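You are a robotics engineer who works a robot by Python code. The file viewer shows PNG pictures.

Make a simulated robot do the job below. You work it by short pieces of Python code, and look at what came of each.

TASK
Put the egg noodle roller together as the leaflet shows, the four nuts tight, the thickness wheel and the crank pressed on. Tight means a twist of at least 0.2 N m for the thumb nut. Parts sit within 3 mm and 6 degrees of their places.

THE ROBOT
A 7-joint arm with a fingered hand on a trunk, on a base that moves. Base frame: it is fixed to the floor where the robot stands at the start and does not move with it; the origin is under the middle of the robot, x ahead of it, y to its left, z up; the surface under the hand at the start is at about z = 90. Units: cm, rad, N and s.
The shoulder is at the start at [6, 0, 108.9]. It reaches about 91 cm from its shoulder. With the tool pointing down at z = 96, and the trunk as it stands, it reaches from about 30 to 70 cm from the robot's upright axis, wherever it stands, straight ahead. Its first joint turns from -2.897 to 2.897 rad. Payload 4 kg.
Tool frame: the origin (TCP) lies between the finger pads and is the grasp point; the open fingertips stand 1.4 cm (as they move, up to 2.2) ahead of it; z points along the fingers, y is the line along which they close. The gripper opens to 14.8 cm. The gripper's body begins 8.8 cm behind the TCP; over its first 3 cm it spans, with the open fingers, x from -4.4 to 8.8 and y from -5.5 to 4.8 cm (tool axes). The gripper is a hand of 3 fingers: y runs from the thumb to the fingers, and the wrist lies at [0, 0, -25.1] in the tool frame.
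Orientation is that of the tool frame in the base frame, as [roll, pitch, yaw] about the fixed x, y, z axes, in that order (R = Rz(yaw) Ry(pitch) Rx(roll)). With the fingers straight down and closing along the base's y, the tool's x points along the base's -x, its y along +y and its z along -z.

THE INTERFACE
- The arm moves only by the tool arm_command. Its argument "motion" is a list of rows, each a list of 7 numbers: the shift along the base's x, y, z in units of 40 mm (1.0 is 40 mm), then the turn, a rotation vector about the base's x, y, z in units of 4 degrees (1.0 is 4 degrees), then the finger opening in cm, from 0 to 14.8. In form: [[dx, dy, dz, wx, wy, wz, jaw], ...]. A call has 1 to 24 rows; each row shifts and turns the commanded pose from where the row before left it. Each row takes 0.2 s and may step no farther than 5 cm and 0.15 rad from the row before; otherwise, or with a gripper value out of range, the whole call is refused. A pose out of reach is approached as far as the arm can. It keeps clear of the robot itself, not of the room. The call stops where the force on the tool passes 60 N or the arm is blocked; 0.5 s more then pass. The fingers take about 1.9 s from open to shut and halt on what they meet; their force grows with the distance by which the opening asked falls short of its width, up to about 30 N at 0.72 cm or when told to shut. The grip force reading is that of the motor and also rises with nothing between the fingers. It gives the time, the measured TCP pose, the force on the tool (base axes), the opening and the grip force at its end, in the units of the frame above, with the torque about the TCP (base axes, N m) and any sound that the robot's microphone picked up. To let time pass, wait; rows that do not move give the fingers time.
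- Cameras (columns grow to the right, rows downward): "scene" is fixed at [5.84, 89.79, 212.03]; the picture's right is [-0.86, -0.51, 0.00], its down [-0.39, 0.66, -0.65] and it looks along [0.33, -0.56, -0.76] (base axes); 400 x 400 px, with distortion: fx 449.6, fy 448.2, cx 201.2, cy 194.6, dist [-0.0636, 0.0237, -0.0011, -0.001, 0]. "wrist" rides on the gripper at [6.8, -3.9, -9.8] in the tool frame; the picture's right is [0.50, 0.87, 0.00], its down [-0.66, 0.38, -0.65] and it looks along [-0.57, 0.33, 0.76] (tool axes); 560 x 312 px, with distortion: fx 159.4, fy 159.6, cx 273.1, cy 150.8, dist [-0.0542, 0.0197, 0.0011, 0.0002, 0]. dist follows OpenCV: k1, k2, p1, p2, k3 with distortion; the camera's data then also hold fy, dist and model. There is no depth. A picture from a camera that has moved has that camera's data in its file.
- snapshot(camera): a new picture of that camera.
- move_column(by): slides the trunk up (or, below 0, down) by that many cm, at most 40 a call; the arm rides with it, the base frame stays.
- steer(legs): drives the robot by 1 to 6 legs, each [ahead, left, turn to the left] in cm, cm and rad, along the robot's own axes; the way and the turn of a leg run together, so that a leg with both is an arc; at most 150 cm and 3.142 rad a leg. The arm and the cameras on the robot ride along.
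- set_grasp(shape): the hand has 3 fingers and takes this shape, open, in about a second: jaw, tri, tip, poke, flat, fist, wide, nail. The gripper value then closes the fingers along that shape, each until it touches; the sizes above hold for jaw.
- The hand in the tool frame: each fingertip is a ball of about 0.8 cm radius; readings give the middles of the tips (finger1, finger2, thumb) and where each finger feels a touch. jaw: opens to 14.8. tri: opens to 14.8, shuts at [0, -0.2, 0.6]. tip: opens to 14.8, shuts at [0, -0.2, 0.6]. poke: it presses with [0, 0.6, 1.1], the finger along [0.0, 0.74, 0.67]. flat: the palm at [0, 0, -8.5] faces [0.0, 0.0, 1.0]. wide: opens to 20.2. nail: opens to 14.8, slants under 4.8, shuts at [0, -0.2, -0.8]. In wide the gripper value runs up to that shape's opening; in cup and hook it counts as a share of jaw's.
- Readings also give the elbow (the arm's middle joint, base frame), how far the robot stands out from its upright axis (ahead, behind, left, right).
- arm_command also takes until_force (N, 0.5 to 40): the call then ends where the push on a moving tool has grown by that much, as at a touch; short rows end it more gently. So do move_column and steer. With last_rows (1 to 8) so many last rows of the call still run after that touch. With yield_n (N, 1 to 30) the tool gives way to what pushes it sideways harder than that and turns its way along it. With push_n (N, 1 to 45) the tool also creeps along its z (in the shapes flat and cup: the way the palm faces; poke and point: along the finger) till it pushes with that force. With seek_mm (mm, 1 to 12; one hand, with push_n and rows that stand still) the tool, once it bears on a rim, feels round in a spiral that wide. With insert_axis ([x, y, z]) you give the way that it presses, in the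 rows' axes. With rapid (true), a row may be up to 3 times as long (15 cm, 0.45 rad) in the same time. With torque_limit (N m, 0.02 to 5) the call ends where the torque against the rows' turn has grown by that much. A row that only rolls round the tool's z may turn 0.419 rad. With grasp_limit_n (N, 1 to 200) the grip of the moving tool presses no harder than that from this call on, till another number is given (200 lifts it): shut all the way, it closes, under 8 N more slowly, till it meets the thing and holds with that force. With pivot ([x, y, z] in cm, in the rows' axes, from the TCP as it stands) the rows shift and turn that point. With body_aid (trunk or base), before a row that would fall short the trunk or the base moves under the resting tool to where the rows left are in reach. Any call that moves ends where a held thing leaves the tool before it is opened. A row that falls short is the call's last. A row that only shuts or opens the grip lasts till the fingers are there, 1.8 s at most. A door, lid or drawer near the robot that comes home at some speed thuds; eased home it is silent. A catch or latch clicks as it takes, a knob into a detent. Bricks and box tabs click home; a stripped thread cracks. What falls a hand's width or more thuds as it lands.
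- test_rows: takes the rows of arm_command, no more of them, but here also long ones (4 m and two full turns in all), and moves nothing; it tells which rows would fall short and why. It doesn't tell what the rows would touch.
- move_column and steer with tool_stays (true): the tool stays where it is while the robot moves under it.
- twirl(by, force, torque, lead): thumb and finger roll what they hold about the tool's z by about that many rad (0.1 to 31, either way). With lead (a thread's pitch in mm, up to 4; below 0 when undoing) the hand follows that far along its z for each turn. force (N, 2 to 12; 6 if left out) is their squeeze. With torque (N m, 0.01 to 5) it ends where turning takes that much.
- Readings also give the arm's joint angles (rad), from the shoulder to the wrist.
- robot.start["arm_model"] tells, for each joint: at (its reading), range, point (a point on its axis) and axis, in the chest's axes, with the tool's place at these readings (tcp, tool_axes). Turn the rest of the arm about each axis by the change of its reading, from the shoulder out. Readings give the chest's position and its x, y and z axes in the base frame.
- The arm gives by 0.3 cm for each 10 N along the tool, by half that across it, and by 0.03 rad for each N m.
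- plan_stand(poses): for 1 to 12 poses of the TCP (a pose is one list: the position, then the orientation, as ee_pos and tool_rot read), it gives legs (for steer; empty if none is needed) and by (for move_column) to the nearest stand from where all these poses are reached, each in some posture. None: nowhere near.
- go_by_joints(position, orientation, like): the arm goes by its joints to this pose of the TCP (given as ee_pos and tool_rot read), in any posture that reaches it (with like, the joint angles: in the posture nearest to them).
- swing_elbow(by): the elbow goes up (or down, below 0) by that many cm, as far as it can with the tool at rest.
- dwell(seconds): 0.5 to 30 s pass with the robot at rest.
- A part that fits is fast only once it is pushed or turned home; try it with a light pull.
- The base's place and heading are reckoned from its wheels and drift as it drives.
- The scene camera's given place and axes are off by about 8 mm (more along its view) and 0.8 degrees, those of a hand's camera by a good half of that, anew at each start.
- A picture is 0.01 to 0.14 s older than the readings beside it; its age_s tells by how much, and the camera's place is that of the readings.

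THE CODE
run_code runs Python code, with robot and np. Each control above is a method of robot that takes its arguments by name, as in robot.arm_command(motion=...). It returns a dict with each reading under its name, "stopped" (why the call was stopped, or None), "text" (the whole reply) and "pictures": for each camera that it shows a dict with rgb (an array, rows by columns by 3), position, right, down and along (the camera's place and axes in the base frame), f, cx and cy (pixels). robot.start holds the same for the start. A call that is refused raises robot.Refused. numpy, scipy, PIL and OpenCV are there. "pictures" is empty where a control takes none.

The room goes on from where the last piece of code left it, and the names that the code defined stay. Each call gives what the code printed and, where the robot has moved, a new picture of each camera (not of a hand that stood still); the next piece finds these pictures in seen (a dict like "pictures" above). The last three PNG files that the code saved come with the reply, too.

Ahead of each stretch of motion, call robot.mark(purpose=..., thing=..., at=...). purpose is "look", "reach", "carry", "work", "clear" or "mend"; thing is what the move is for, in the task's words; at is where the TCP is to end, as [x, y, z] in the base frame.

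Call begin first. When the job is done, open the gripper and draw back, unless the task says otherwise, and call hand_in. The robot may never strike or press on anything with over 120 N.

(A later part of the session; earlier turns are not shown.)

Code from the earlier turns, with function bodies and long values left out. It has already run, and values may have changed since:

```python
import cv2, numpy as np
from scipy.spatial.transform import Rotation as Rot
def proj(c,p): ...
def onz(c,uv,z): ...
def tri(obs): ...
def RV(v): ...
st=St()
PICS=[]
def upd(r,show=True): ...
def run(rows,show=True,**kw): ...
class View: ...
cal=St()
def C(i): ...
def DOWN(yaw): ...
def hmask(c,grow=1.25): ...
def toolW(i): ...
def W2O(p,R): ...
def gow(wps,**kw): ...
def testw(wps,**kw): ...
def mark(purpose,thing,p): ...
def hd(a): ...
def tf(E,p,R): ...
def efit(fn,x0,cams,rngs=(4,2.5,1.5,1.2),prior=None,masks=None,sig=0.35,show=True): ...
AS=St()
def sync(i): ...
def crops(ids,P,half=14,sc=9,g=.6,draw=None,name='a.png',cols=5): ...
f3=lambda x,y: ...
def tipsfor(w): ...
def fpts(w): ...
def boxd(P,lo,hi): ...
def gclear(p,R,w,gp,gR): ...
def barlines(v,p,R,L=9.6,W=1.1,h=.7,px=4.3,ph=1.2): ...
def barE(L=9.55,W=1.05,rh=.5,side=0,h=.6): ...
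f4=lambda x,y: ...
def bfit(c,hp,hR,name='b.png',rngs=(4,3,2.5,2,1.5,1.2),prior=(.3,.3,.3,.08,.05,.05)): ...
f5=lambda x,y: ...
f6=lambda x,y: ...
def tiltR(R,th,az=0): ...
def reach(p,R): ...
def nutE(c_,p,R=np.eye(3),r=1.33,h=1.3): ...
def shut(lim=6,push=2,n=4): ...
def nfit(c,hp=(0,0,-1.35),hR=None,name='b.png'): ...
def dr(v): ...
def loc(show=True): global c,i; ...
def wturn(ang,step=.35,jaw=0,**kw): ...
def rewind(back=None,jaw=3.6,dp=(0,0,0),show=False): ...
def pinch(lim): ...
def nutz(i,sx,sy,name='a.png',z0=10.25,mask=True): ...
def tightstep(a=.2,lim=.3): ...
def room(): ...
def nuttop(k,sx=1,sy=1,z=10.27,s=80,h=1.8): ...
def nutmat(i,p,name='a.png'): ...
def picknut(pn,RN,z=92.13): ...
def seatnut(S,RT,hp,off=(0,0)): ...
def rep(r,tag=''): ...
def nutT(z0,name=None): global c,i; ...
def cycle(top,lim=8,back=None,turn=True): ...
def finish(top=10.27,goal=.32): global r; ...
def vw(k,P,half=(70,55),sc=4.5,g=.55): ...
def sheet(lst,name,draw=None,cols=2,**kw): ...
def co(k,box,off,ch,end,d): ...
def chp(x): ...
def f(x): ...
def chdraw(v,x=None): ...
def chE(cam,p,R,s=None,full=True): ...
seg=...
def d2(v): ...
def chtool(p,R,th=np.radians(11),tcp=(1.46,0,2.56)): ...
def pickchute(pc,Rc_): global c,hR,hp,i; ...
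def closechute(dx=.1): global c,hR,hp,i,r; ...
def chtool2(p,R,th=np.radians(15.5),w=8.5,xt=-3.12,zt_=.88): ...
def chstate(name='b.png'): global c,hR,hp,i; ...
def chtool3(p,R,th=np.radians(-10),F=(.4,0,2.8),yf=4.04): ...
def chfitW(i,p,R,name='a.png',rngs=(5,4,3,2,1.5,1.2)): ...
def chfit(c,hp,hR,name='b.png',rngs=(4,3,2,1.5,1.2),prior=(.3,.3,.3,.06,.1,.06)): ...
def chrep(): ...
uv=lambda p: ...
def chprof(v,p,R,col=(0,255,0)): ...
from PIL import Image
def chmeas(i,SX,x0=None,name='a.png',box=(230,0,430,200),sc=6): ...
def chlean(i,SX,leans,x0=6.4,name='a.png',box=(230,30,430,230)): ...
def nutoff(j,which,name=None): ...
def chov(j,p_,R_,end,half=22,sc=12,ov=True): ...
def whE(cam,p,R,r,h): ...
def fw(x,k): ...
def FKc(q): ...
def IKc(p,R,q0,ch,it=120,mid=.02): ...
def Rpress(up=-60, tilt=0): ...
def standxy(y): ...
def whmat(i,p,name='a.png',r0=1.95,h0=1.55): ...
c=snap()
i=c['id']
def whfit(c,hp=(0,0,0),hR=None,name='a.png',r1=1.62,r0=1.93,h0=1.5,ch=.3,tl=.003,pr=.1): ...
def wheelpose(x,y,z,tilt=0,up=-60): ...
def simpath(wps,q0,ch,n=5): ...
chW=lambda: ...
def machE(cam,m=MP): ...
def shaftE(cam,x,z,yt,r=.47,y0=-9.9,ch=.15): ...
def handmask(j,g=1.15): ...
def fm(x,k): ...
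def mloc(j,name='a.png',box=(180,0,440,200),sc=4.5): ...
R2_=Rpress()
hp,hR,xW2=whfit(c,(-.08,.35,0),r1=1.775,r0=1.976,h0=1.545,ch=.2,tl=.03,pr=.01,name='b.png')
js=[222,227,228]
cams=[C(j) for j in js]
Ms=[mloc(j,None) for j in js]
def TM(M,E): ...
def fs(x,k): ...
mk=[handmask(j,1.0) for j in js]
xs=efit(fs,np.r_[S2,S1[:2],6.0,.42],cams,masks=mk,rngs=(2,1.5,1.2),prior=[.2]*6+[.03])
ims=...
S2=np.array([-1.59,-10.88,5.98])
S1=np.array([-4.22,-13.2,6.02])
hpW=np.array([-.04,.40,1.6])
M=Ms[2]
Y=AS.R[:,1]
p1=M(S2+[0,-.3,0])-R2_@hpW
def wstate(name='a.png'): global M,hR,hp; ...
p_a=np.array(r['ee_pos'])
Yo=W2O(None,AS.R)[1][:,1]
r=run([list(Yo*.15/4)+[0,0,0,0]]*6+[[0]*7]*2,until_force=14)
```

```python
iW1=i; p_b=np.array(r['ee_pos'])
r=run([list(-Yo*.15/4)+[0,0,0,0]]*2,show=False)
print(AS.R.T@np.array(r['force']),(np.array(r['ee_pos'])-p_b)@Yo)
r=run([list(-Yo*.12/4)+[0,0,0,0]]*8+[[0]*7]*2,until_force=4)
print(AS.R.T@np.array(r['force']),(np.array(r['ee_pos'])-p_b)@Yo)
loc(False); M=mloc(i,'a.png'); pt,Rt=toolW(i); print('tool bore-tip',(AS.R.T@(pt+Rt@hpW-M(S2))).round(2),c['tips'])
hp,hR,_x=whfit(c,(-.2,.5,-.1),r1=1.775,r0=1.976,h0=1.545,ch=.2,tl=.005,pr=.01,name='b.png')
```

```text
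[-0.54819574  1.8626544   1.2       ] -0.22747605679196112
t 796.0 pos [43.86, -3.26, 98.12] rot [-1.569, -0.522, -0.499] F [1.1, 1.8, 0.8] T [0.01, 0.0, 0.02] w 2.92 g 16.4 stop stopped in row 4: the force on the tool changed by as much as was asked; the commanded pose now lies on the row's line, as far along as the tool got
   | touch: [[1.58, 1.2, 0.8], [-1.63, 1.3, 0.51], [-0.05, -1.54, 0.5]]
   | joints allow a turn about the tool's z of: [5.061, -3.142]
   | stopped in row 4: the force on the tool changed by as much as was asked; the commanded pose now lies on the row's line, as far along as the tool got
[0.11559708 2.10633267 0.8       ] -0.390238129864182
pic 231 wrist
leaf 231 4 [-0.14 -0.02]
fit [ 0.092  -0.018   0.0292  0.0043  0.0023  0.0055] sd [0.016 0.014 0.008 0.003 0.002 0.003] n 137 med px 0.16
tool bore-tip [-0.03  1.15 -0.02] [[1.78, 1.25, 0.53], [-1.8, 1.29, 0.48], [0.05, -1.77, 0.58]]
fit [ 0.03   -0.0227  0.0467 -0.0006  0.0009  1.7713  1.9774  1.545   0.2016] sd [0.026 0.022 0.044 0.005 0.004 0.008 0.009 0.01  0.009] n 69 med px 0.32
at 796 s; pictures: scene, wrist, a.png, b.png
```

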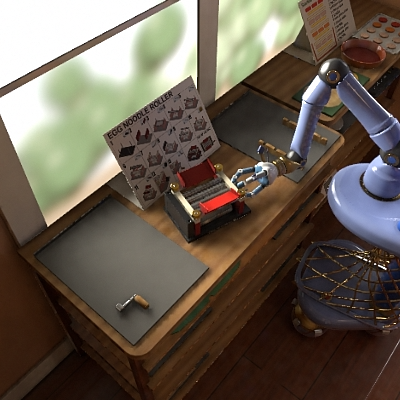

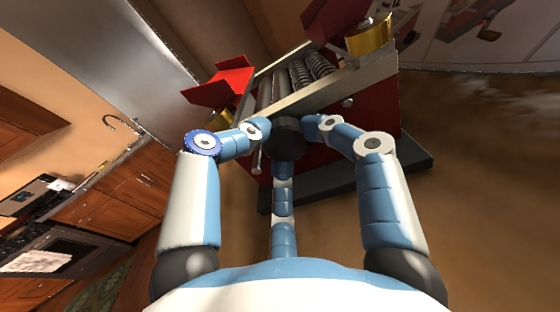

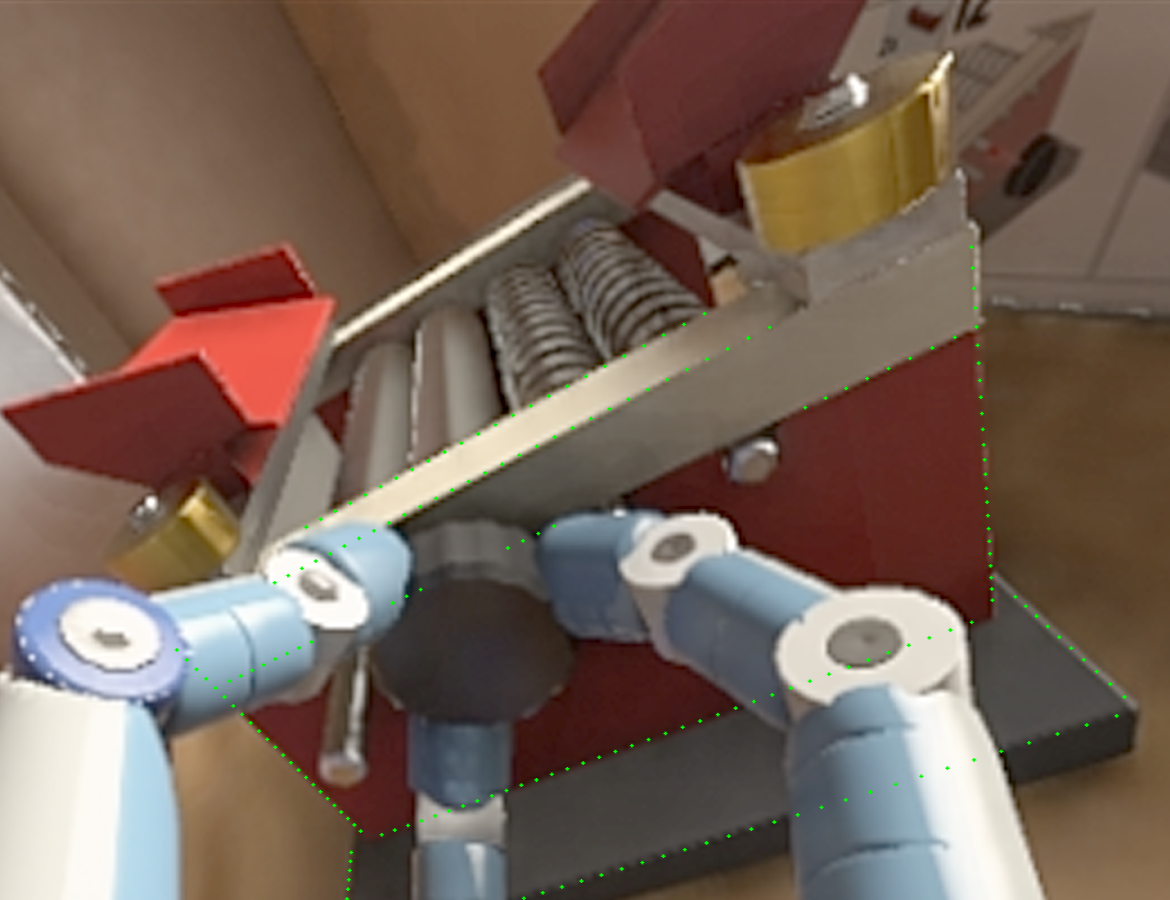

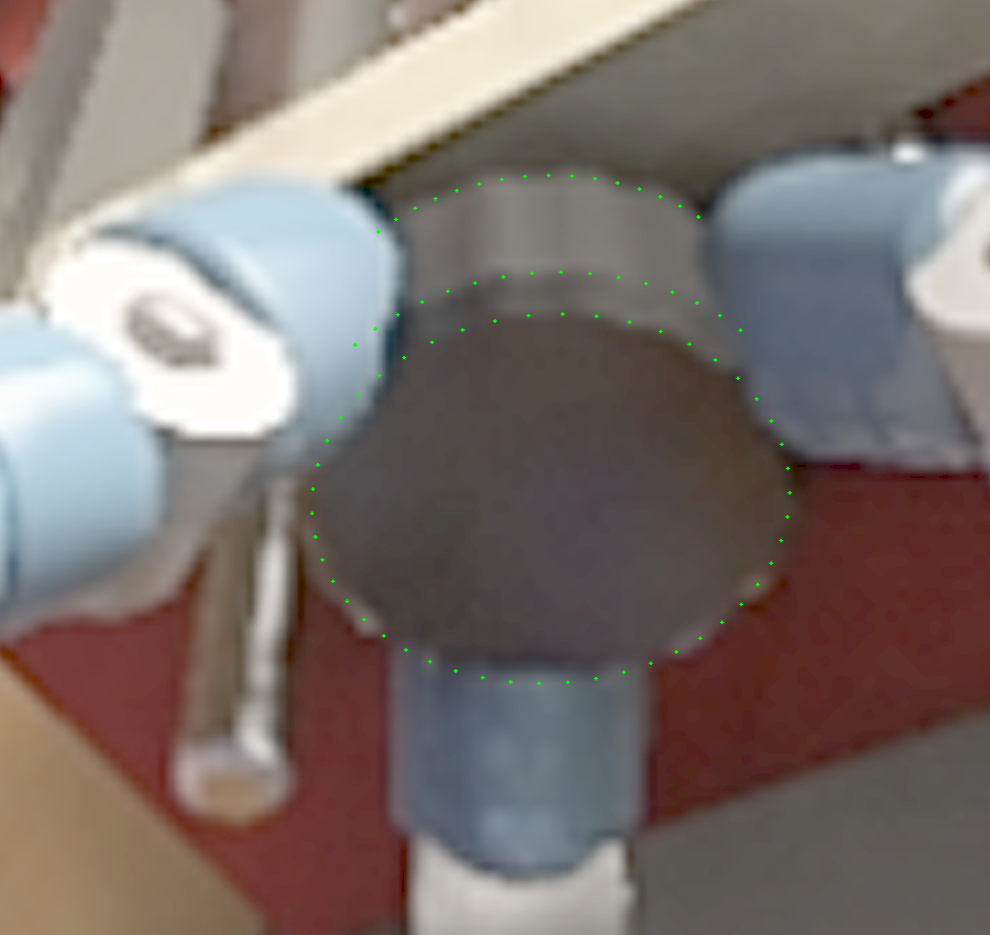

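```python
PC=np.array([51.5,47.5,91.8]); ok=[]
for j in range(len(PICS)):
    if PICS[j]['rgb'].shape[1]!=560: continue
    try: cj=C(j)
    except Exception: continue
    d=PC-cj['position']
    if d@cj['along']<=0: continue
    u=proj(cj,PC)
    if 15<u[0]<545 and 10<u[1]<297 and np.linalg.norm(d)<30 and hmask(PICS[j],.9)[int(u[1]),int(u[0])]==0: ok.append(j); print(j,(-d).round(1),u.round())
crops(ok[:20],PC,half=50,sc=3.2,g=.6,cols=5)
```

```text
71 [-10.8   0.9  26.3] [341.  58.]
72 [-10.8  -0.   15.1] [392.  68.]
73 [-11.1  -0.1  10.6] [428.  89.]
74 [-11.5  -0.1  12.7] [412.  82.]
79 [-4.7  4.7 14.9] [205.  60.]
80 [-4.7  4.4 10.6] [184.  76.]
81 [-4.6  4.6 13.2] [197.  63.]
87 [ -7.9 -19.3  17. ] [385. 147.]
89 [ -6.5 -14.1  18.1] [439. 208.]
91 [ -6.6 -14.3  17.1] [444. 216.]
93 [ -7.6 -19.1  17.4] [383. 144.]
94 [ -7.8 -19.1  18.8] [377. 139.]
at 796 s; pictures: a.png
```

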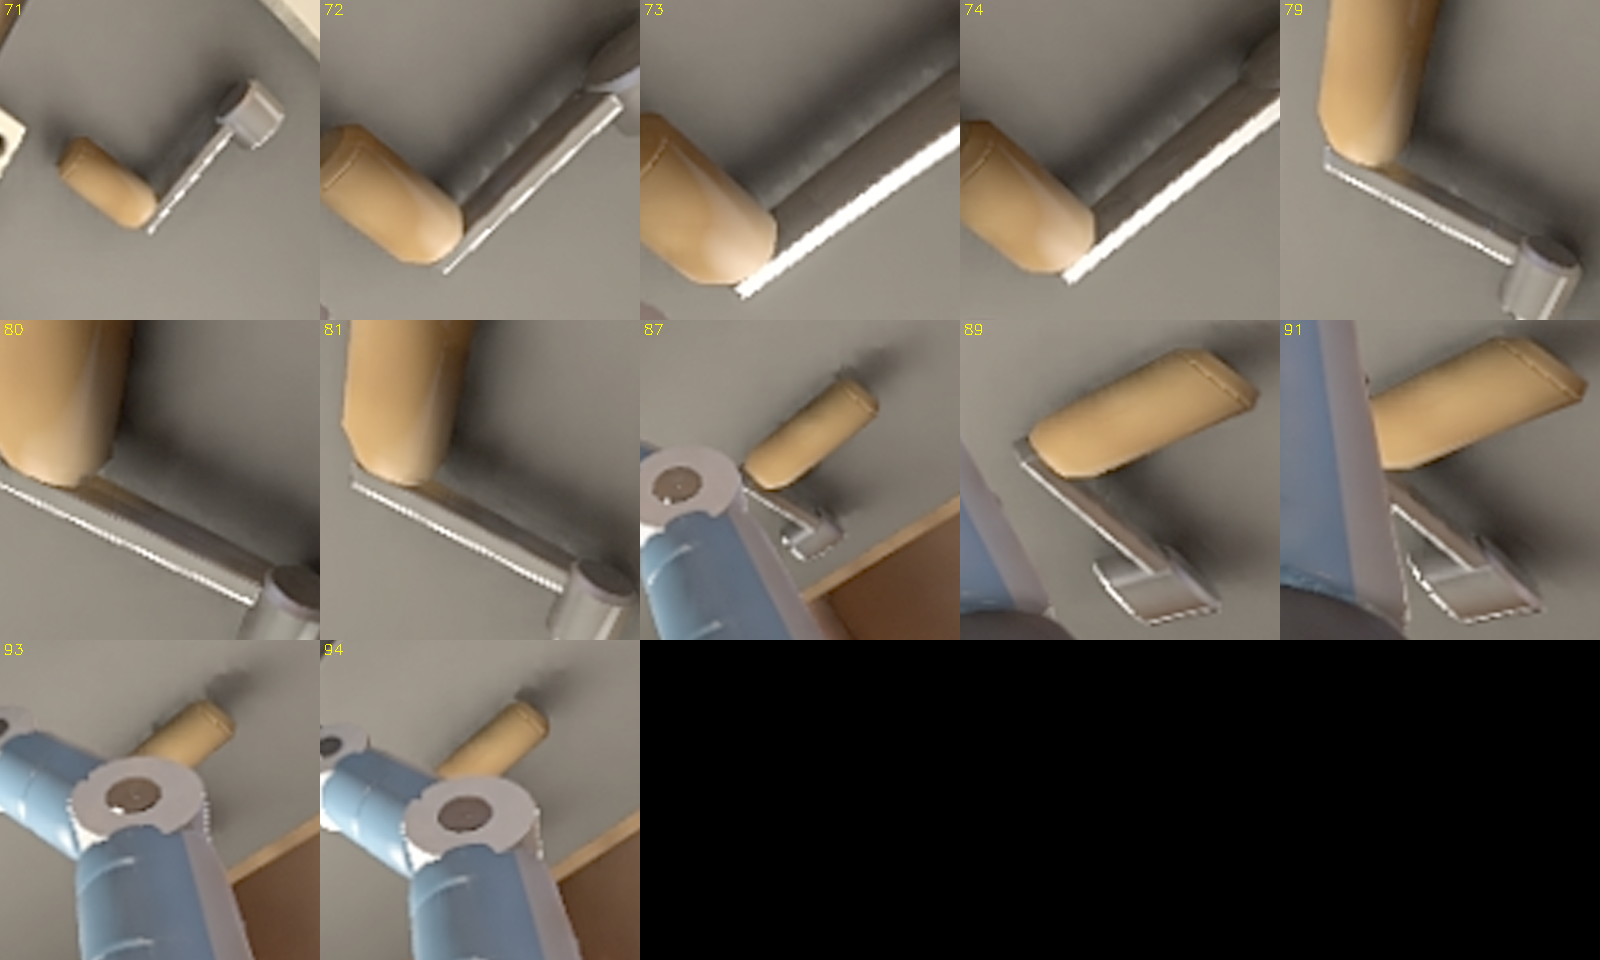

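```python
def cylE(cp,c0,r,y0,y1,ch=.1,n=8,ends=(1,1),skip=()):
    # cylinder along y through (c0[0],c0[1]) in the x-z plane, from y0 to y1 (y0<y1); cp camera in the part's frame
    d=np.array([cp[0]-c0[0],cp[2]-c0[1]]); a=np.arctan2(d[1],d[0]); da=np.arccos(min(r/np.linalg.norm(d),1)); E=[]
    for s in(1,-1):
        x,z=c0[0]+r*np.cos(a+s*da),c0[1]+r*np.sin(a+s*da); E.append(seg((x,y0+ch,z),(x,y1-ch,z),n=n,trim=.05))
    for y,sg,on in((y0,-1,ends[0]),(y1,1,ends[1])):
        if not on: continue
        facing=sg*(cp[1]-y)>0; t=a+(np.pi if facing else 0)+np.linspace(-1.1,1.1,9); rr=r-(ch if facing else 0); yy=y if facing else y-sg*ch
        E.append(np.c_[c0[0]+rr*np.cos(t),np.full(9,yy),c0[1]+rr*np.sin(t),-np.sin(t),np.zeros(9),np.cos(t)])
    return np.concatenate(E)
KS=np.array([.92,1.65,1.15,1.55,.6,5.5,.97,5.0])  # hub r, hub length, arm inner y, arm outer y, arm half width, throw, handle r, handle length
def crE(cp,s):
    rh,Lh,a1,a2,w,La,rd,Ld=s; sx=np.sign(cp[0])
    E=[cylE(cp,(0,0),rh,-Lh,0,ch=.08,n=6),cylE(cp,(0,-La),rd,-a2-Ld,-a2-.1,ch=.25,n=14,ends=(1,0))]
    E+=[seg((sx*w,-a1,-rh-.1),(sx*w,-a1,-La-.4),n=16)]
    yv=-a2 if cp[1]<-a2 else -a1
    E+=[seg((-sx*w,yv,-rh-.3),(-sx*w,yv,-La+1.3),n=10)]
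    E+=[seg((sx*w,-a2,-rh-.1),(sx*w,-a2,-La+1.0),n=10)]
    return np.concatenate(E)
def crR(yaw,roll=0): # y: toward the bore, z: from handle to hub
    yv=hd(yaw); zv=hd(yaw+np.pi/2); return np.c_[np.cross(yv,zv),yv,zv]@RV([0,roll,0])
js=[71,72,79,81,87,89]; cams=[C(j) for j in js]
def bx(j,u): b=proj(C(j),PC).astype(int)-50; return b+np.array(u)/3.2
hub=tri([(C(71),bx(71,(250,114))),(C(79),bx(79,(1540-1280,280))),(C(87),bx(87,(812-640,535-320))),(C(89),bx(89,(1160-960,585-320)))]) if 0 else None
for j,uh,ue in[(71,(250,114),(72,152)),(89,(200,265),(265,55)),(87,(172,215),(222,72))]:
    print(j,onz(C(j),bx(j,uh),91.8).round(2),onz(C(j),bx(j,ue),91.85).round(2))
```

```text
71 [53.96 50.48 91.8 ] [47.4  46.34 91.85]
89 [53.87 50.85 91.8 ] [47.29 46.48 91.85]
87 [53.87 50.49 91.8 ] [47.14 46.17 91.85]
at 796 s; pictures: none, as the robot has not moved
```

```python
print([ (j,PICS[j].get('stand')) for j in js])
yaw0=-.2
p_cr=np.array([53.9,50.55,91.78])+.8*hd(yaw0)
def fc(x,k):
    R_=crR(yaw0+x[3],x[4])@RV([x[5],0,0]); p_=p_cr+x[:3]+x[14+3*k:17+3*k]
    s=KS+x[6:14]; R0_=crR(yaw0); cp=R0_.T@(cams[k]['position']-p_cr)
    return tf(crE(cp,s),p_,R_)
x0=np.zeros(14+18)
xc=efit(fc,x0,cams,masks=[hmask(PICS[j],1.0) for j in js],rngs=(6,5,4,3,2,1.5,1.2),prior=[.5,.5,.1,.1,.03,.03]+[.1,.2,.2,.2,.15,.4,.1,.4]+[.06]*18)
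print(KS+xc[6:14],p_cr+xc[:3],yaw0+xc[3])
ims=[]
for k,j in enumerate(js):
    u=proj(cams[k],PC).astype(int); h_=62 if j in(72,79,81) else 50; ims.append(cv2.resize(View(cams[k],(u[0]-h_,u[1]-h_,u[0]+h_,u[1]+h_),5,g=.6).dots(fc(xc,k)).im,(520,520)))
Image.fromarray(np.vstack([np.hstack(ims[:3]),np.hstack(ims[3:])])).save('a.png')
```

```text
[(71, 3), (72, 3), (79, 3), (81, 3), (87, 3), (89, 3)]
fit [ 0.2937 -0.0947  0.17    0.0022 -0.0161  0.0024 -0.2184  0.0743  0.1013 -0.2999 -0.5947  0.0343 -0.1359  0.5385  0.0871 -0.084   0.0392  0.0972 -0.1112
  0.0869  0.0292  0.0259 -0.0422  0.0599  0.0632 -0.1407 -0.1741  0.0821 -0.0756 -0.0951  0.0226  0.1937] sd [0.037 0.029 0.047 0.029 0.003 0.029 0.005 0.013 0.012 0.011 0.008 0.018 0.004 0.017 0.031 0.028 0.046 0.031 0.027 0.031 0.028 0.032 0.036 0.028 0.032 0.034
 0.03  0.047 0.039 0.028 0.039 0.037] n 564 med px 0.2
[0.70157921 1.72432872 1.25129211 1.25005152 0.00525205 5.53426871 0.83412381 5.5385393 ] [54.97774065 50.29632591 91.94996724] -0.19777635862557505
at 796 s; pictures: a.png
```

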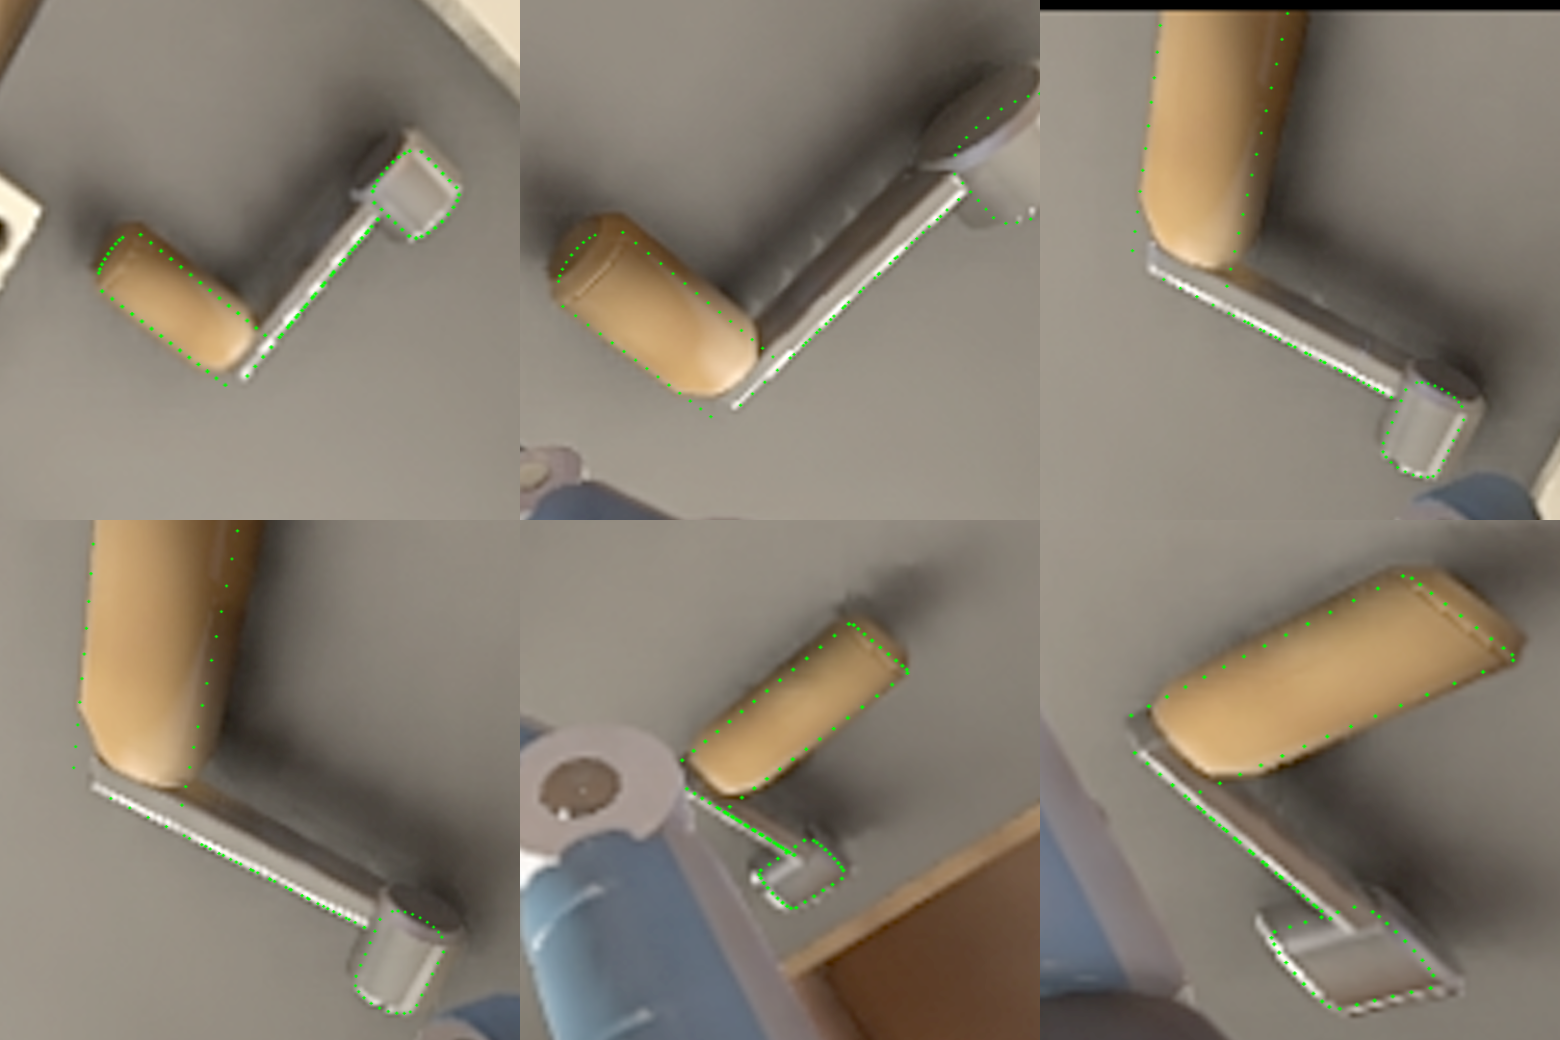

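```python
VB={}
def showpic(j,box,sc,name,g=.7,draw=None):
    v=View(C(j),box,sc,g); VB[j]=(box,sc)
    if draw: draw(v)
    v.save(name)
showpic(72,(335,0,465,110),9,'a.png'); showpic(79,(160,0,270,125),9,'b.png'); showpic(89,(398,166,490,260),12,'c.png')
```

```text
at 796 s; pictures: a.png, b.png, c.png
```

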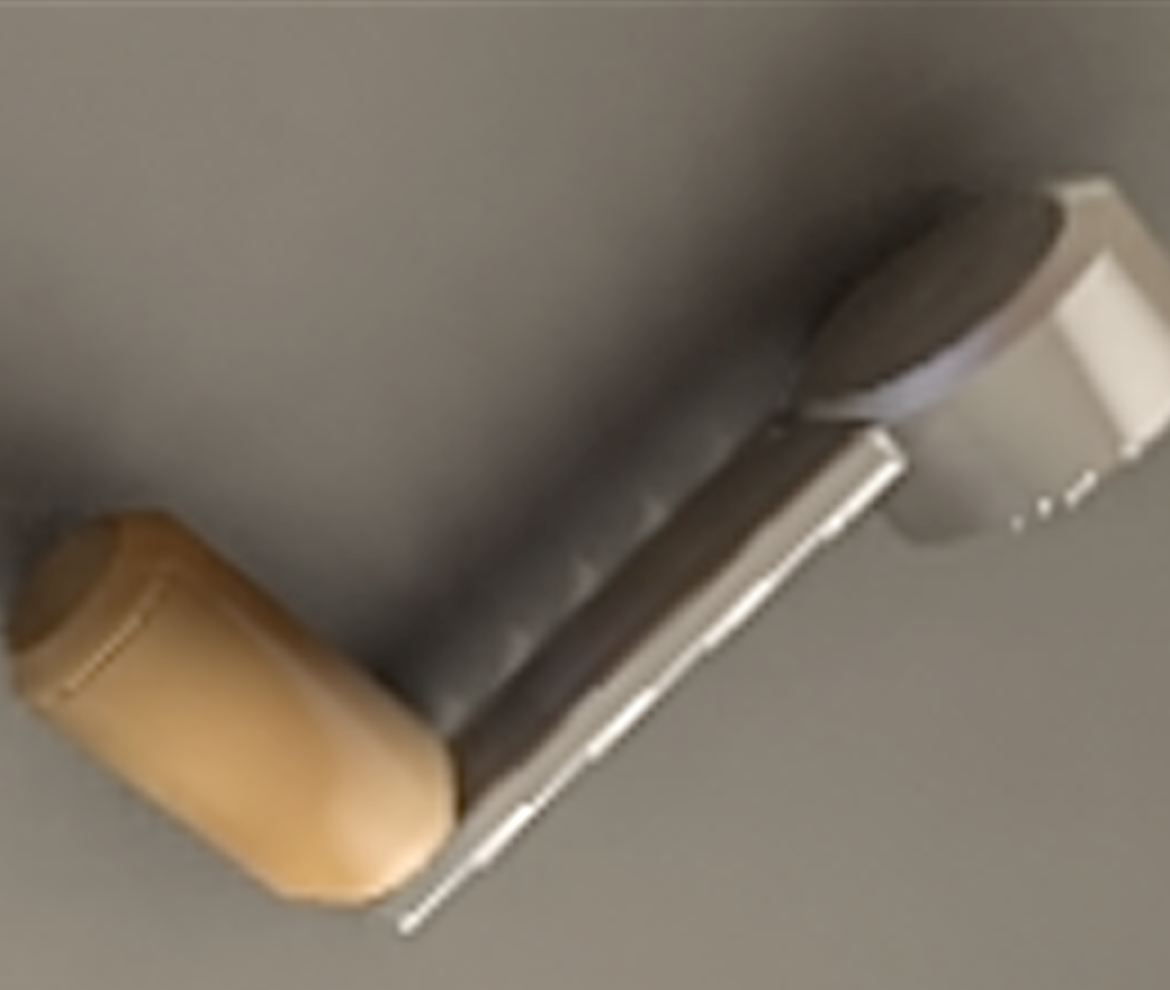

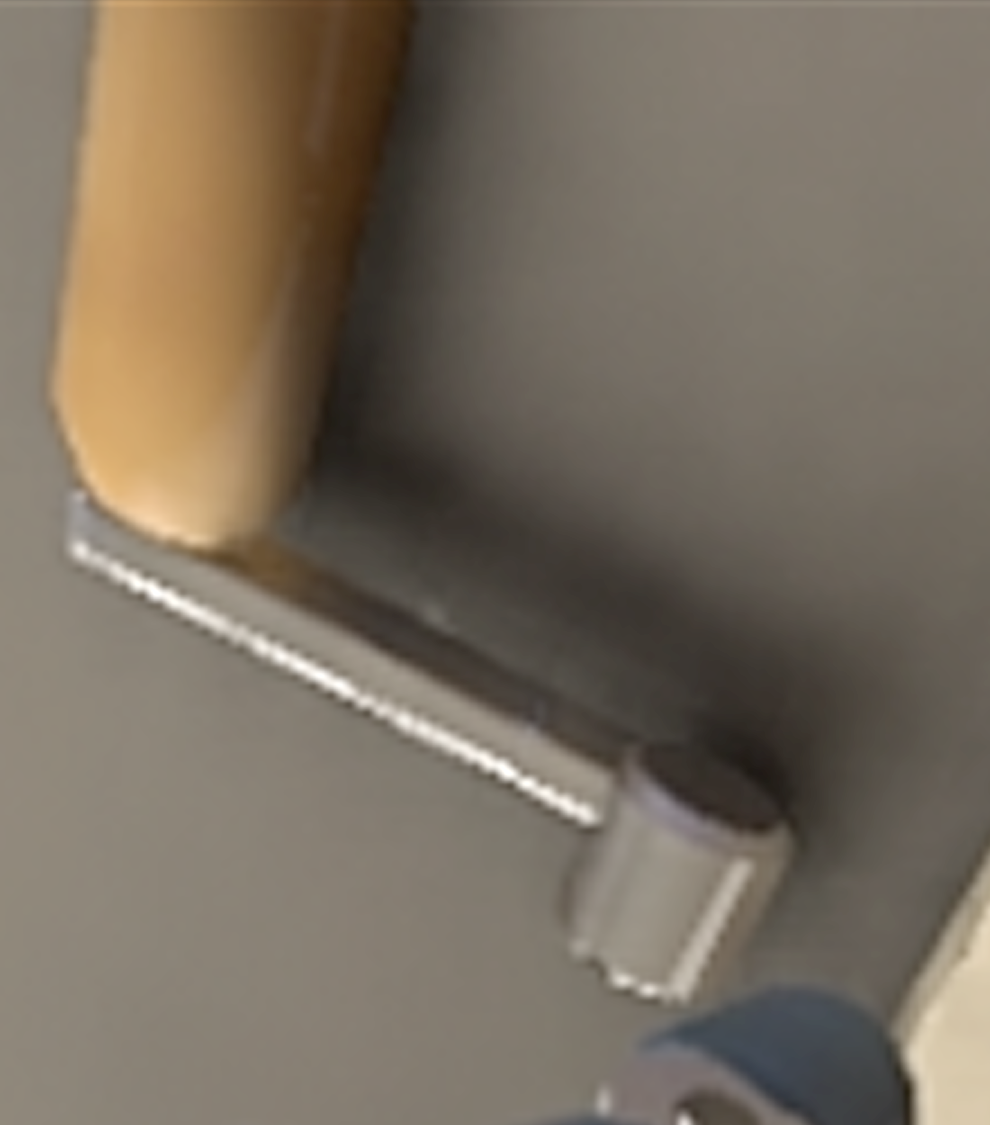

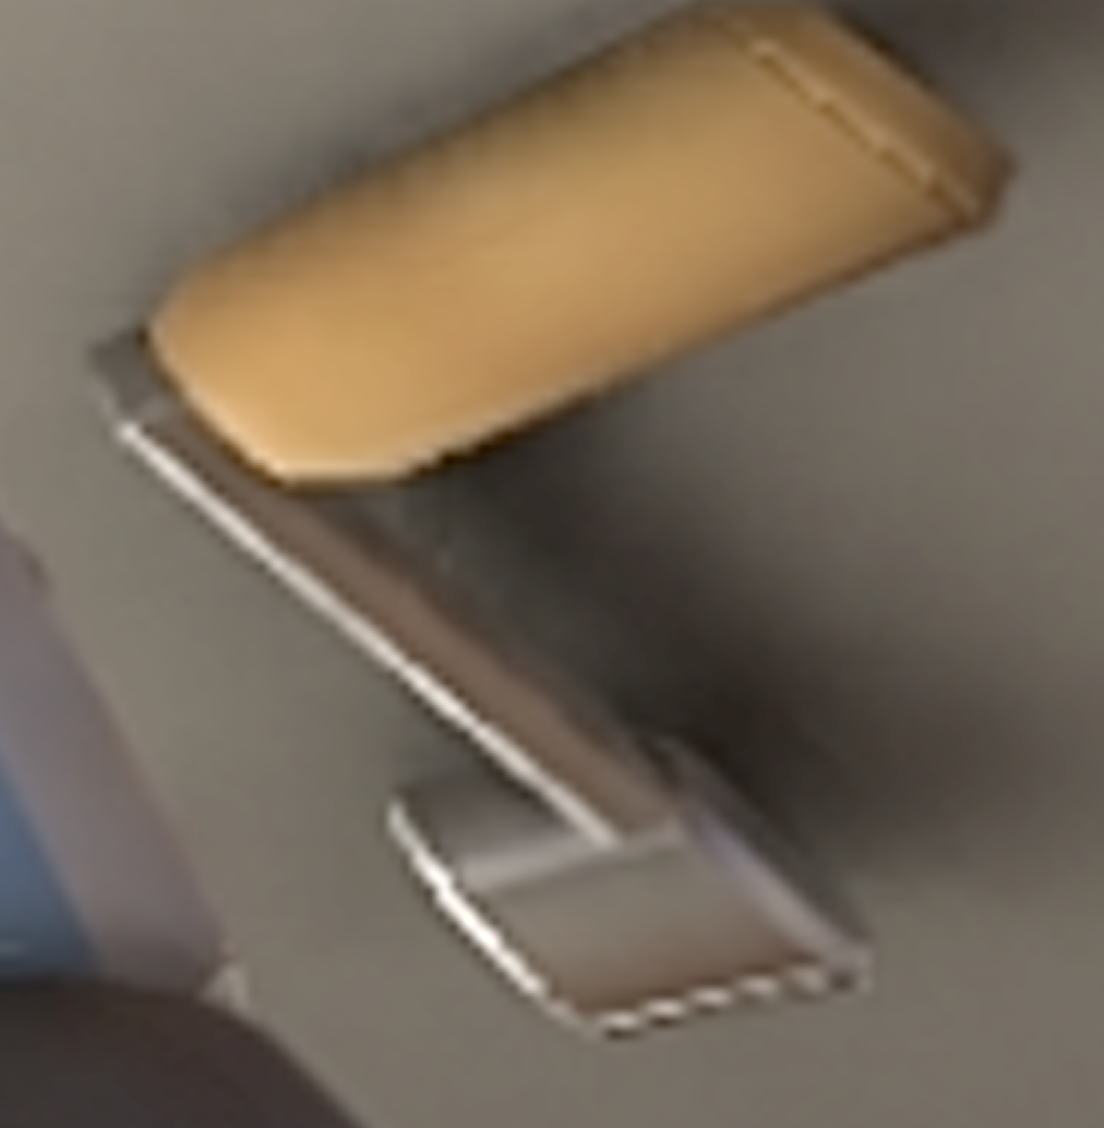

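```python
from scipy.optimize import least_squares
def crcurves(cp,s):
    rh,Lh,a1,a2,w,La,rd,Ld,c1,c2,e=s; sx=np.sign(cp[0]); t=np.linspace(0,2*np.pi,200); L=lambda a,b:np.linspace(a,b,2)
    circ=lambda z0,r,y:np.c_[r*np.cos(t),np.full(200,y),z0+r*np.sin(t)]
    def sil(z0,r,y0,y1):
        d=np.array([cp[0],cp[2]-z0]); a=np.arctan2(d[1],d[0]); da=np.arccos(r/np.linalg.norm(d))
        return [np.linspace((r*np.cos(a+q*da),y0,z0+r*np.sin(a+q*da)),(r*np.cos(a+q*da),y1,z0+r*np.sin(a+q*da)),30) for q in(1,-1)]
    ln=lambda x,y:[np.linspace((x,y,-.3),(x,y,-La-e-.1),30)]
    return dict(hs=sil(0,rh,-Lh,0),hf=[circ(0,rh-c1,-Lh)],hc=[circ(0,rh,-Lh+c1)],hm=[circ(0,rh-.03,-.02)],ds=sil(-La,rd,-a2-Ld,-a2),de=[circ(-La,rd-c2,-a2-Ld)],dc=[circ(-La,rd,-a2-Ld+c2)],
      ai=ln(sx*w,-a1),ao=ln(sx*w,-a2),ab=ln(-sx*w,-a2),abi=ln(-sx*w,-a1),P1=[np.array([(sx*w,-a1,-La-e),(sx*w,-a1,-La-e+1e-4)])])
def dpoly(U,u):
    a,b=U[:-1],U[1:]; d=b-a; f=np.clip(((u-a)*d).sum(1)/((d*d).sum(1)+1e-12),0,1); e=u-(a+f[:,None]*d); n=np.linalg.norm(e,axis=1); k=n.argmin()
    return n[k]*(np.sign(d[k,0]*e[k,1]-d[k,1]*e[k,0]) or 1)
def crres(cam,p,R,s,clk):
    cv=crcurves(R.T@(cam['position']-p),s); o=[]
    for k,us in clk.items():
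        Us=[proj(cam,P@R.T+p) for P in cv[k]]
        for u in us:
            if k=='P1': o+=list(Us[0][0]-u)
            else: o.append(min((dpoly(U,u) for U in Us),key=abs))
    return np.array(o)
def crdraw(v,cam,p,R,s):
    for k,cs in crcurves(R.T@(cam['position']-p),s).items():
        for P in cs:
            P=P[::max(1,len(P)//30)]; v.dots(np.c_[P@R.T+p,np.zeros_like(P)])
    return v
def CL(box,sc,**kw): return {k:(np.array(v,float)+.5)/sc-.5+np.array(box[:2]) for k,v in kw.items()}
CK={72:CL((335,0),9,hf=[(805,385),(830,320),(900,250),(1020,190),(1065,220),(1030,285),(950,345),(870,390)],hm=[(920,543),(1020,523),(1080,490),(1135,450)],hs=[(1112,182),(1165,250),(885,515)],ai=[(600,745),(900,465)],ao=[(470,825),(650,655),(870,425)],ab=[(450,745),(600,585),(770,420)],ds=[(50,715),(270,890),(185,530),(425,720)],de=[(10,640),(40,560),(110,520),(115,560),(60,620)],P1=[(405,930)]),
79:CL((160,0),9,hf=[(637,750),(680,742),(745,765),(785,810),(760,833),(700,815),(655,785)],hm=[(578,948),(620,980),(685,997)],hs=[(563,915),(582,860),(795,840),(745,940)],ai=[(330,685),(595,820)],ao=[(220,562),(400,655),(605,770)],ab=[(450,635),(630,740)],ds=[(95,20),(55,370),(415,20),(318,450)],P1=[(76,553)]),
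89:CL((398,166),12,hm=[(395,810),(440,880),(490,940),(600,1030)],hs=[(620,1030),(820,975),(410,785),(470,765)],hf=[(680,745),(770,820),(850,920),(790,900),(720,815)],ai=[(350,630),(610,840)],ds=[(200,255),(660,25),(430,465),(960,228)],dc=[(760,48),(850,120),(965,210)],P1=[(122,430)])}
s0=np.array([.95,1.9,1.2,1.65,.55,5.5,1.05,5.2,.18,.3,.5]); js=list(CK)
def f(x):
    R_=crR(yaw0+x[3],x[4])@RV([x[5],0,0]); p_=p_cr+x[:3]
    return np.concatenate([crres(C(j),p_+x[17+3*k:20+3*k],R_,s0+x[6:17],CK[j])/.5 for k,j in enumerate(js)]+[x[17:]/.07,x[4:6]/.03,x[6:17]/.5])
so=least_squares(f,np.zeros(26),loss='soft_l1'); x=so.x; KS=s0+x[6:17]; R_cr=crR(yaw0+x[3],x[4])@RV([x[5],0,0]); p_cr2=p_cr+x[:3]
print(KS.round(2),p_cr2.round(2),yaw0+x[3],x[4:6].round(3),x[17:].round(2),np.median(np.abs(so.fun))*.5)
ims=[crdraw(View(C(j),b,sc,.7),C(j),p_cr2+x[17+3*k:20+3*k],R_cr,KS).im[:550,:550] for k,(j,b,sc) in enumerate([(72,(335,0,473,138),4),(79,(150,0,288,138),4),(89,(398,166,490,258),6)])]
Image.fromarray(np.hstack(ims)).save('a.png')
```

```text
[0.97 1.99 1.3  1.83 0.54 5.38 1.   4.94 0.18 0.35 0.54] [54.77 50.33 91.84] -0.18808291453945736 [-0.004 -0.   ] [-0.   -0.07 -0.02 -0.02  0.04  0.01  0.03  0.01  0.01] 0.1794854190534098
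at 796 s; pictures: a.png
```

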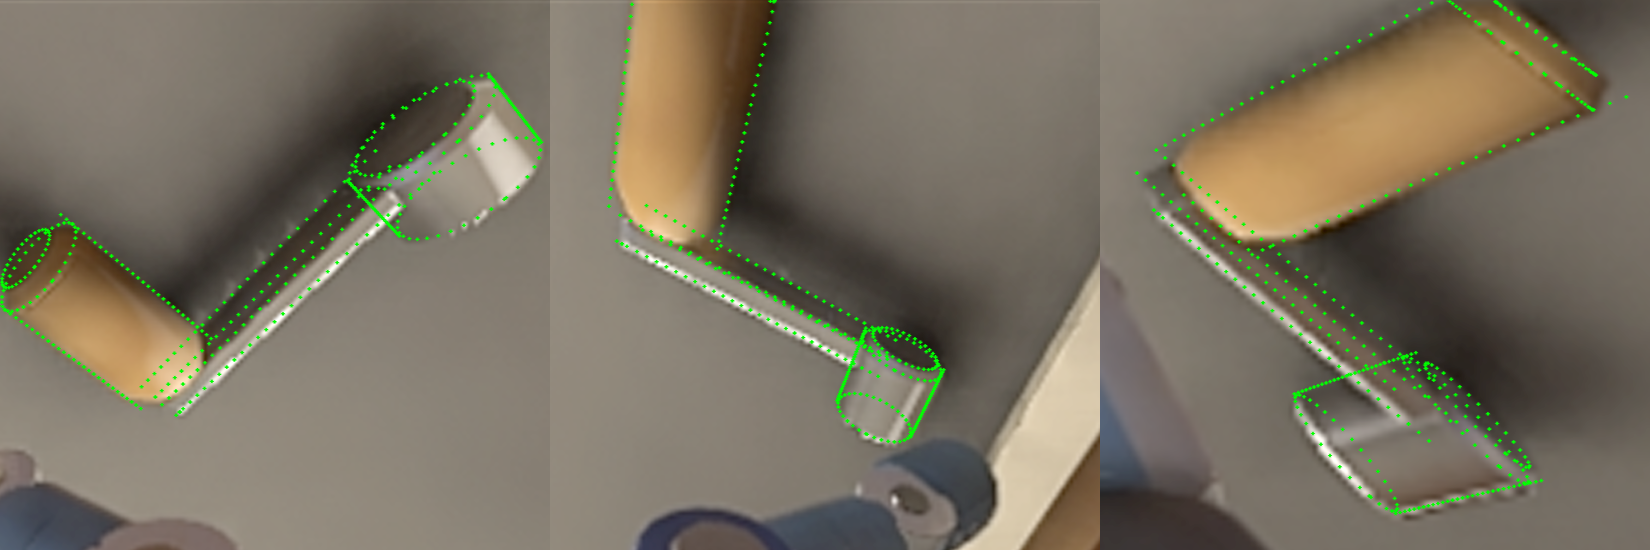

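```python
p_cr=p_cr2.copy()
sync(i); p0,R0=toolW(i); RD=DOWN(-.188)
dR=Rot.from_matrix(RD@R0.T).as_rotvec()
pU=np.array([43,3,113.])
wps=[(p0-2.5*Y,R0,5.0),(p0-5*Y+[1,0,5],RV(.2*dR)@R0,4.8),(np.array([43.5,-4,111.5]),RV(.75*dR)@R0,4.6),(pU,RD,4.6)]
testw(wps); simpath(wps,st.r['joint angles'],chW(),2)
mark('clear','thickness wheel',pU)
r=run([[0]*6+[3.9],[0]*6+[4.6],[0]*6+[5.0],[0]*6+[5.0]]); print(r['fingertips'])
loc(False); M=mloc(i,'a.png')
hp,hR,_x=whfit(c,(-.2,.5,-.1),r1=1.775,r0=1.976,h0=1.545,ch=.2,tl=.02,pr=.01,name='b.png')
pt,Rt=toolW(i); print('outer face',(AS.R.T@(pt+Rt@hp-M([0,0,0]))).round(2),'axis',(AS.R.T@Rt@-hR[:,2]).round(3))
```

```text
every row is in reach
fingertips at the last pose, as now bent (base frame): [[45.0, 1.8, 112.5], [41.4, 2.4, 112.6], [43.8, 5.1, 112.5]]
[ 0.17  0.86  0.48  2.33  2.25  1.28 -0.74] 0.0 el [ 29. -39. 128.] wr [ 31. -27.  98.]
[ 0.22  0.87  0.5   2.36  2.22  1.28 -0.76] 0.0 el [ 29. -40. 128.] wr [ 31. -28.  98.]
[ 0.26  0.62  0.54  2.43  2.27  1.08 -0.58] 0.0 el [ 23. -39. 134.] wr [ 30. -28. 104.]
[ 0.3   0.39  0.58  2.43  2.21  0.86 -0.32] 0.0 el [ 17. -38. 139.] wr [ 30. -29. 111.]
[0.24 0.14 0.7  2.15 1.13 0.38 1.11] 0.0 el [  9. -35. 142.] wr [ 33. -22. 124.]
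[-0.22  0.26  0.43  1.62  0.04  0.91  2.31] 0.0 el [ 13. -31. 140.] wr [ 38. -12. 135.]
[-0.43  0.45  0.36  1.29 -0.11  1.24  2.51] 0.0 el [ 17. -27. 138.] wr [ 41.  -5. 137.]
[-0.63  0.72  0.28  0.79 -0.18  1.65  2.59] 0.0 el [ 21. -20. 132.] wr [ 43.   3. 138.]
t 798.7 pos [44.01, -3.36, 98.07] rot [-1.571, -0.522, -0.5] F [0.7, -0.1, 0.5] T [-0.01, 0.02, 0.02] w 4.91 g 0.0 stop None
   | mean force: [-0.16, 0.07, 0.23]
   | joints allow a turn about the tool's z of: [5.061, -3.142]
[[2.76, 1.68, 0.64], [-2.83, 1.64, 0.59], [0.04, -3.24, 0.62]]
pic 232 wrist
leaf 232 4 [-0.25  0.02]
fit [ 0.0819 -0.0058  0.013   0.0038  0.0022  0.0099] sd [0.015 0.012 0.007 0.003 0.002 0.003] n 142 med px 0.12
fit [ 0.045  -0.1035  0.0844  0.0002 -0.0062  1.7719  1.9764  1.5447  0.201 ] sd [0.026 0.02  0.043 0.009 0.008 0.008 0.009 0.01  0.009] n 65 med px 0.19
outer face [ -1.52 -11.45   5.82] axis [-0.006  1.    -0.003]
at 799 s; pictures: scene, wrist, a.png, b.png
```

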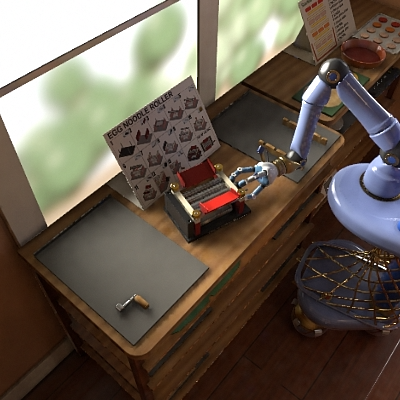

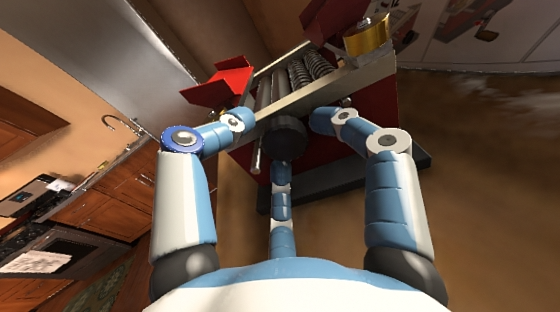

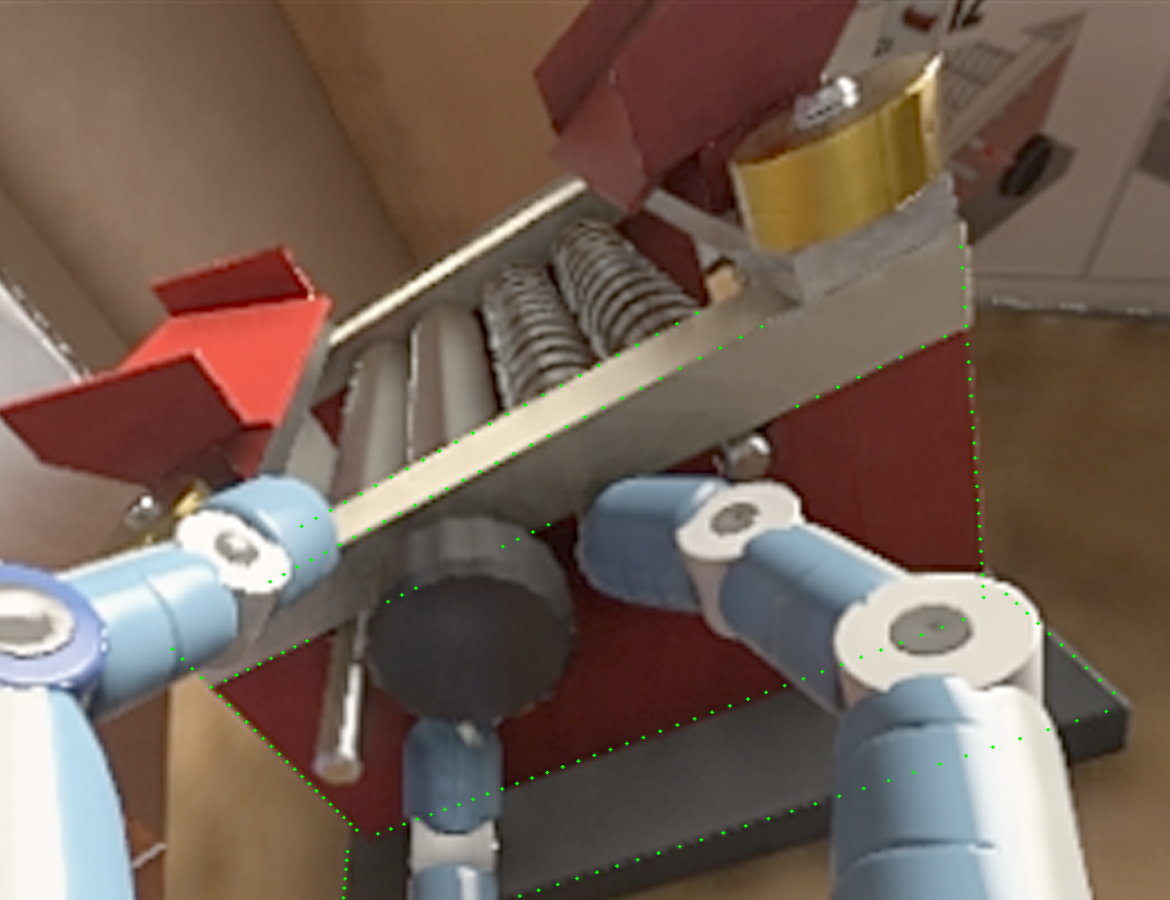

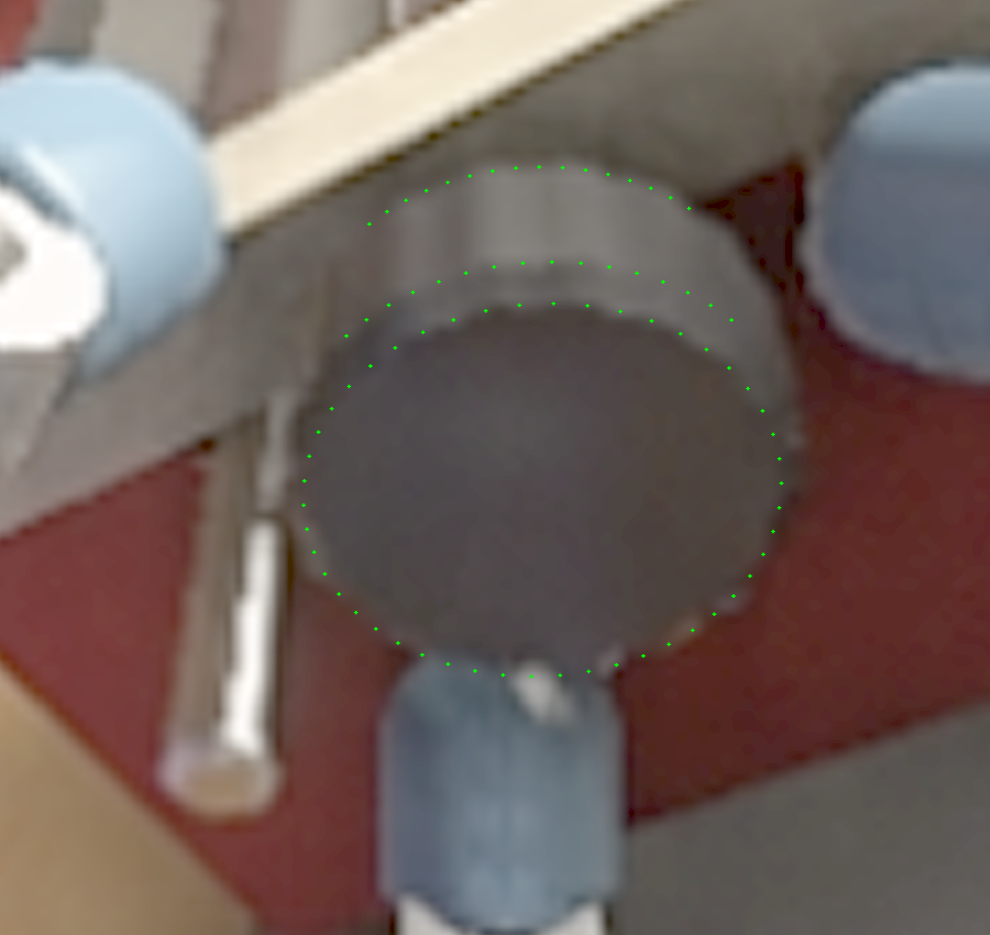

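```python
sync(i); p0,R0=toolW(i); pU=np.array([45,-1,111.5])
wps=[(p0-2.5*Y,R0,5.0),(p0-5*Y+[3,0,4],RV(.25*dR)@R0,4.8),(np.array([46,-6,109.5]),RV(.8*dR)@R0,4.6),(pU,RD,4.6)]
testw(wps)
r=gow(wps,v=3.5,w=.11,rnd=2); print(r['joint angles'])
pH=p_cr+R_cr@np.array([0,-4.3,-KS[5]]); print(pH)
mark('reach','crank',pH+[0,0,.55])
r=robot.steer(legs=[[6.9,38,0]]); upd(r); print(r['text'].split('robot x')[1][:60])
cal.stand[7]=cal.stand[6].copy(); cal.cur=7
loc()
```

```text
every row is in reach
fingertips at the last pose, as now bent (base frame): [[47.8, -2.8, 111.0], [42.3, -1.7, 111.0], [46.0, 2.6, 111.0]]
t 802.6 pos [45.31, -0.74, 111.45] rot [3.137, 0.003, -0.196] F [0.9, -0.7, -0.6] T [0.01, 0.02, 0.04] w 4.63 g 0.2 stop None
   | joints allow a turn about the tool's z of: [0.524, -5.76]
[-0.588, 0.653, 0.148, 0.939, -0.093, 1.56, 2.478]
[49.53426423 45.8427495  91.86641253]
t 805.6 pos [52.08, 36.47, 111.55] rot [3.138, 0.001, -0.2] F [-0.2, -0.1, -0.2] T [-0.01, 0.04, -0.01] w 4.63 g 0.0 stop None
, y, heading: [2.19, 2.72, 0.004]
stands out: [60.1, 28.9, 4
pic 233 wrist
leaf 233 0 None
dp [0. 0. 0. 0. 0. 0.] stand [-0.433 -0.314  0.005] tool [-13.64  27.34  19.74]
at 806 s; pictures: scene, wrist
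```

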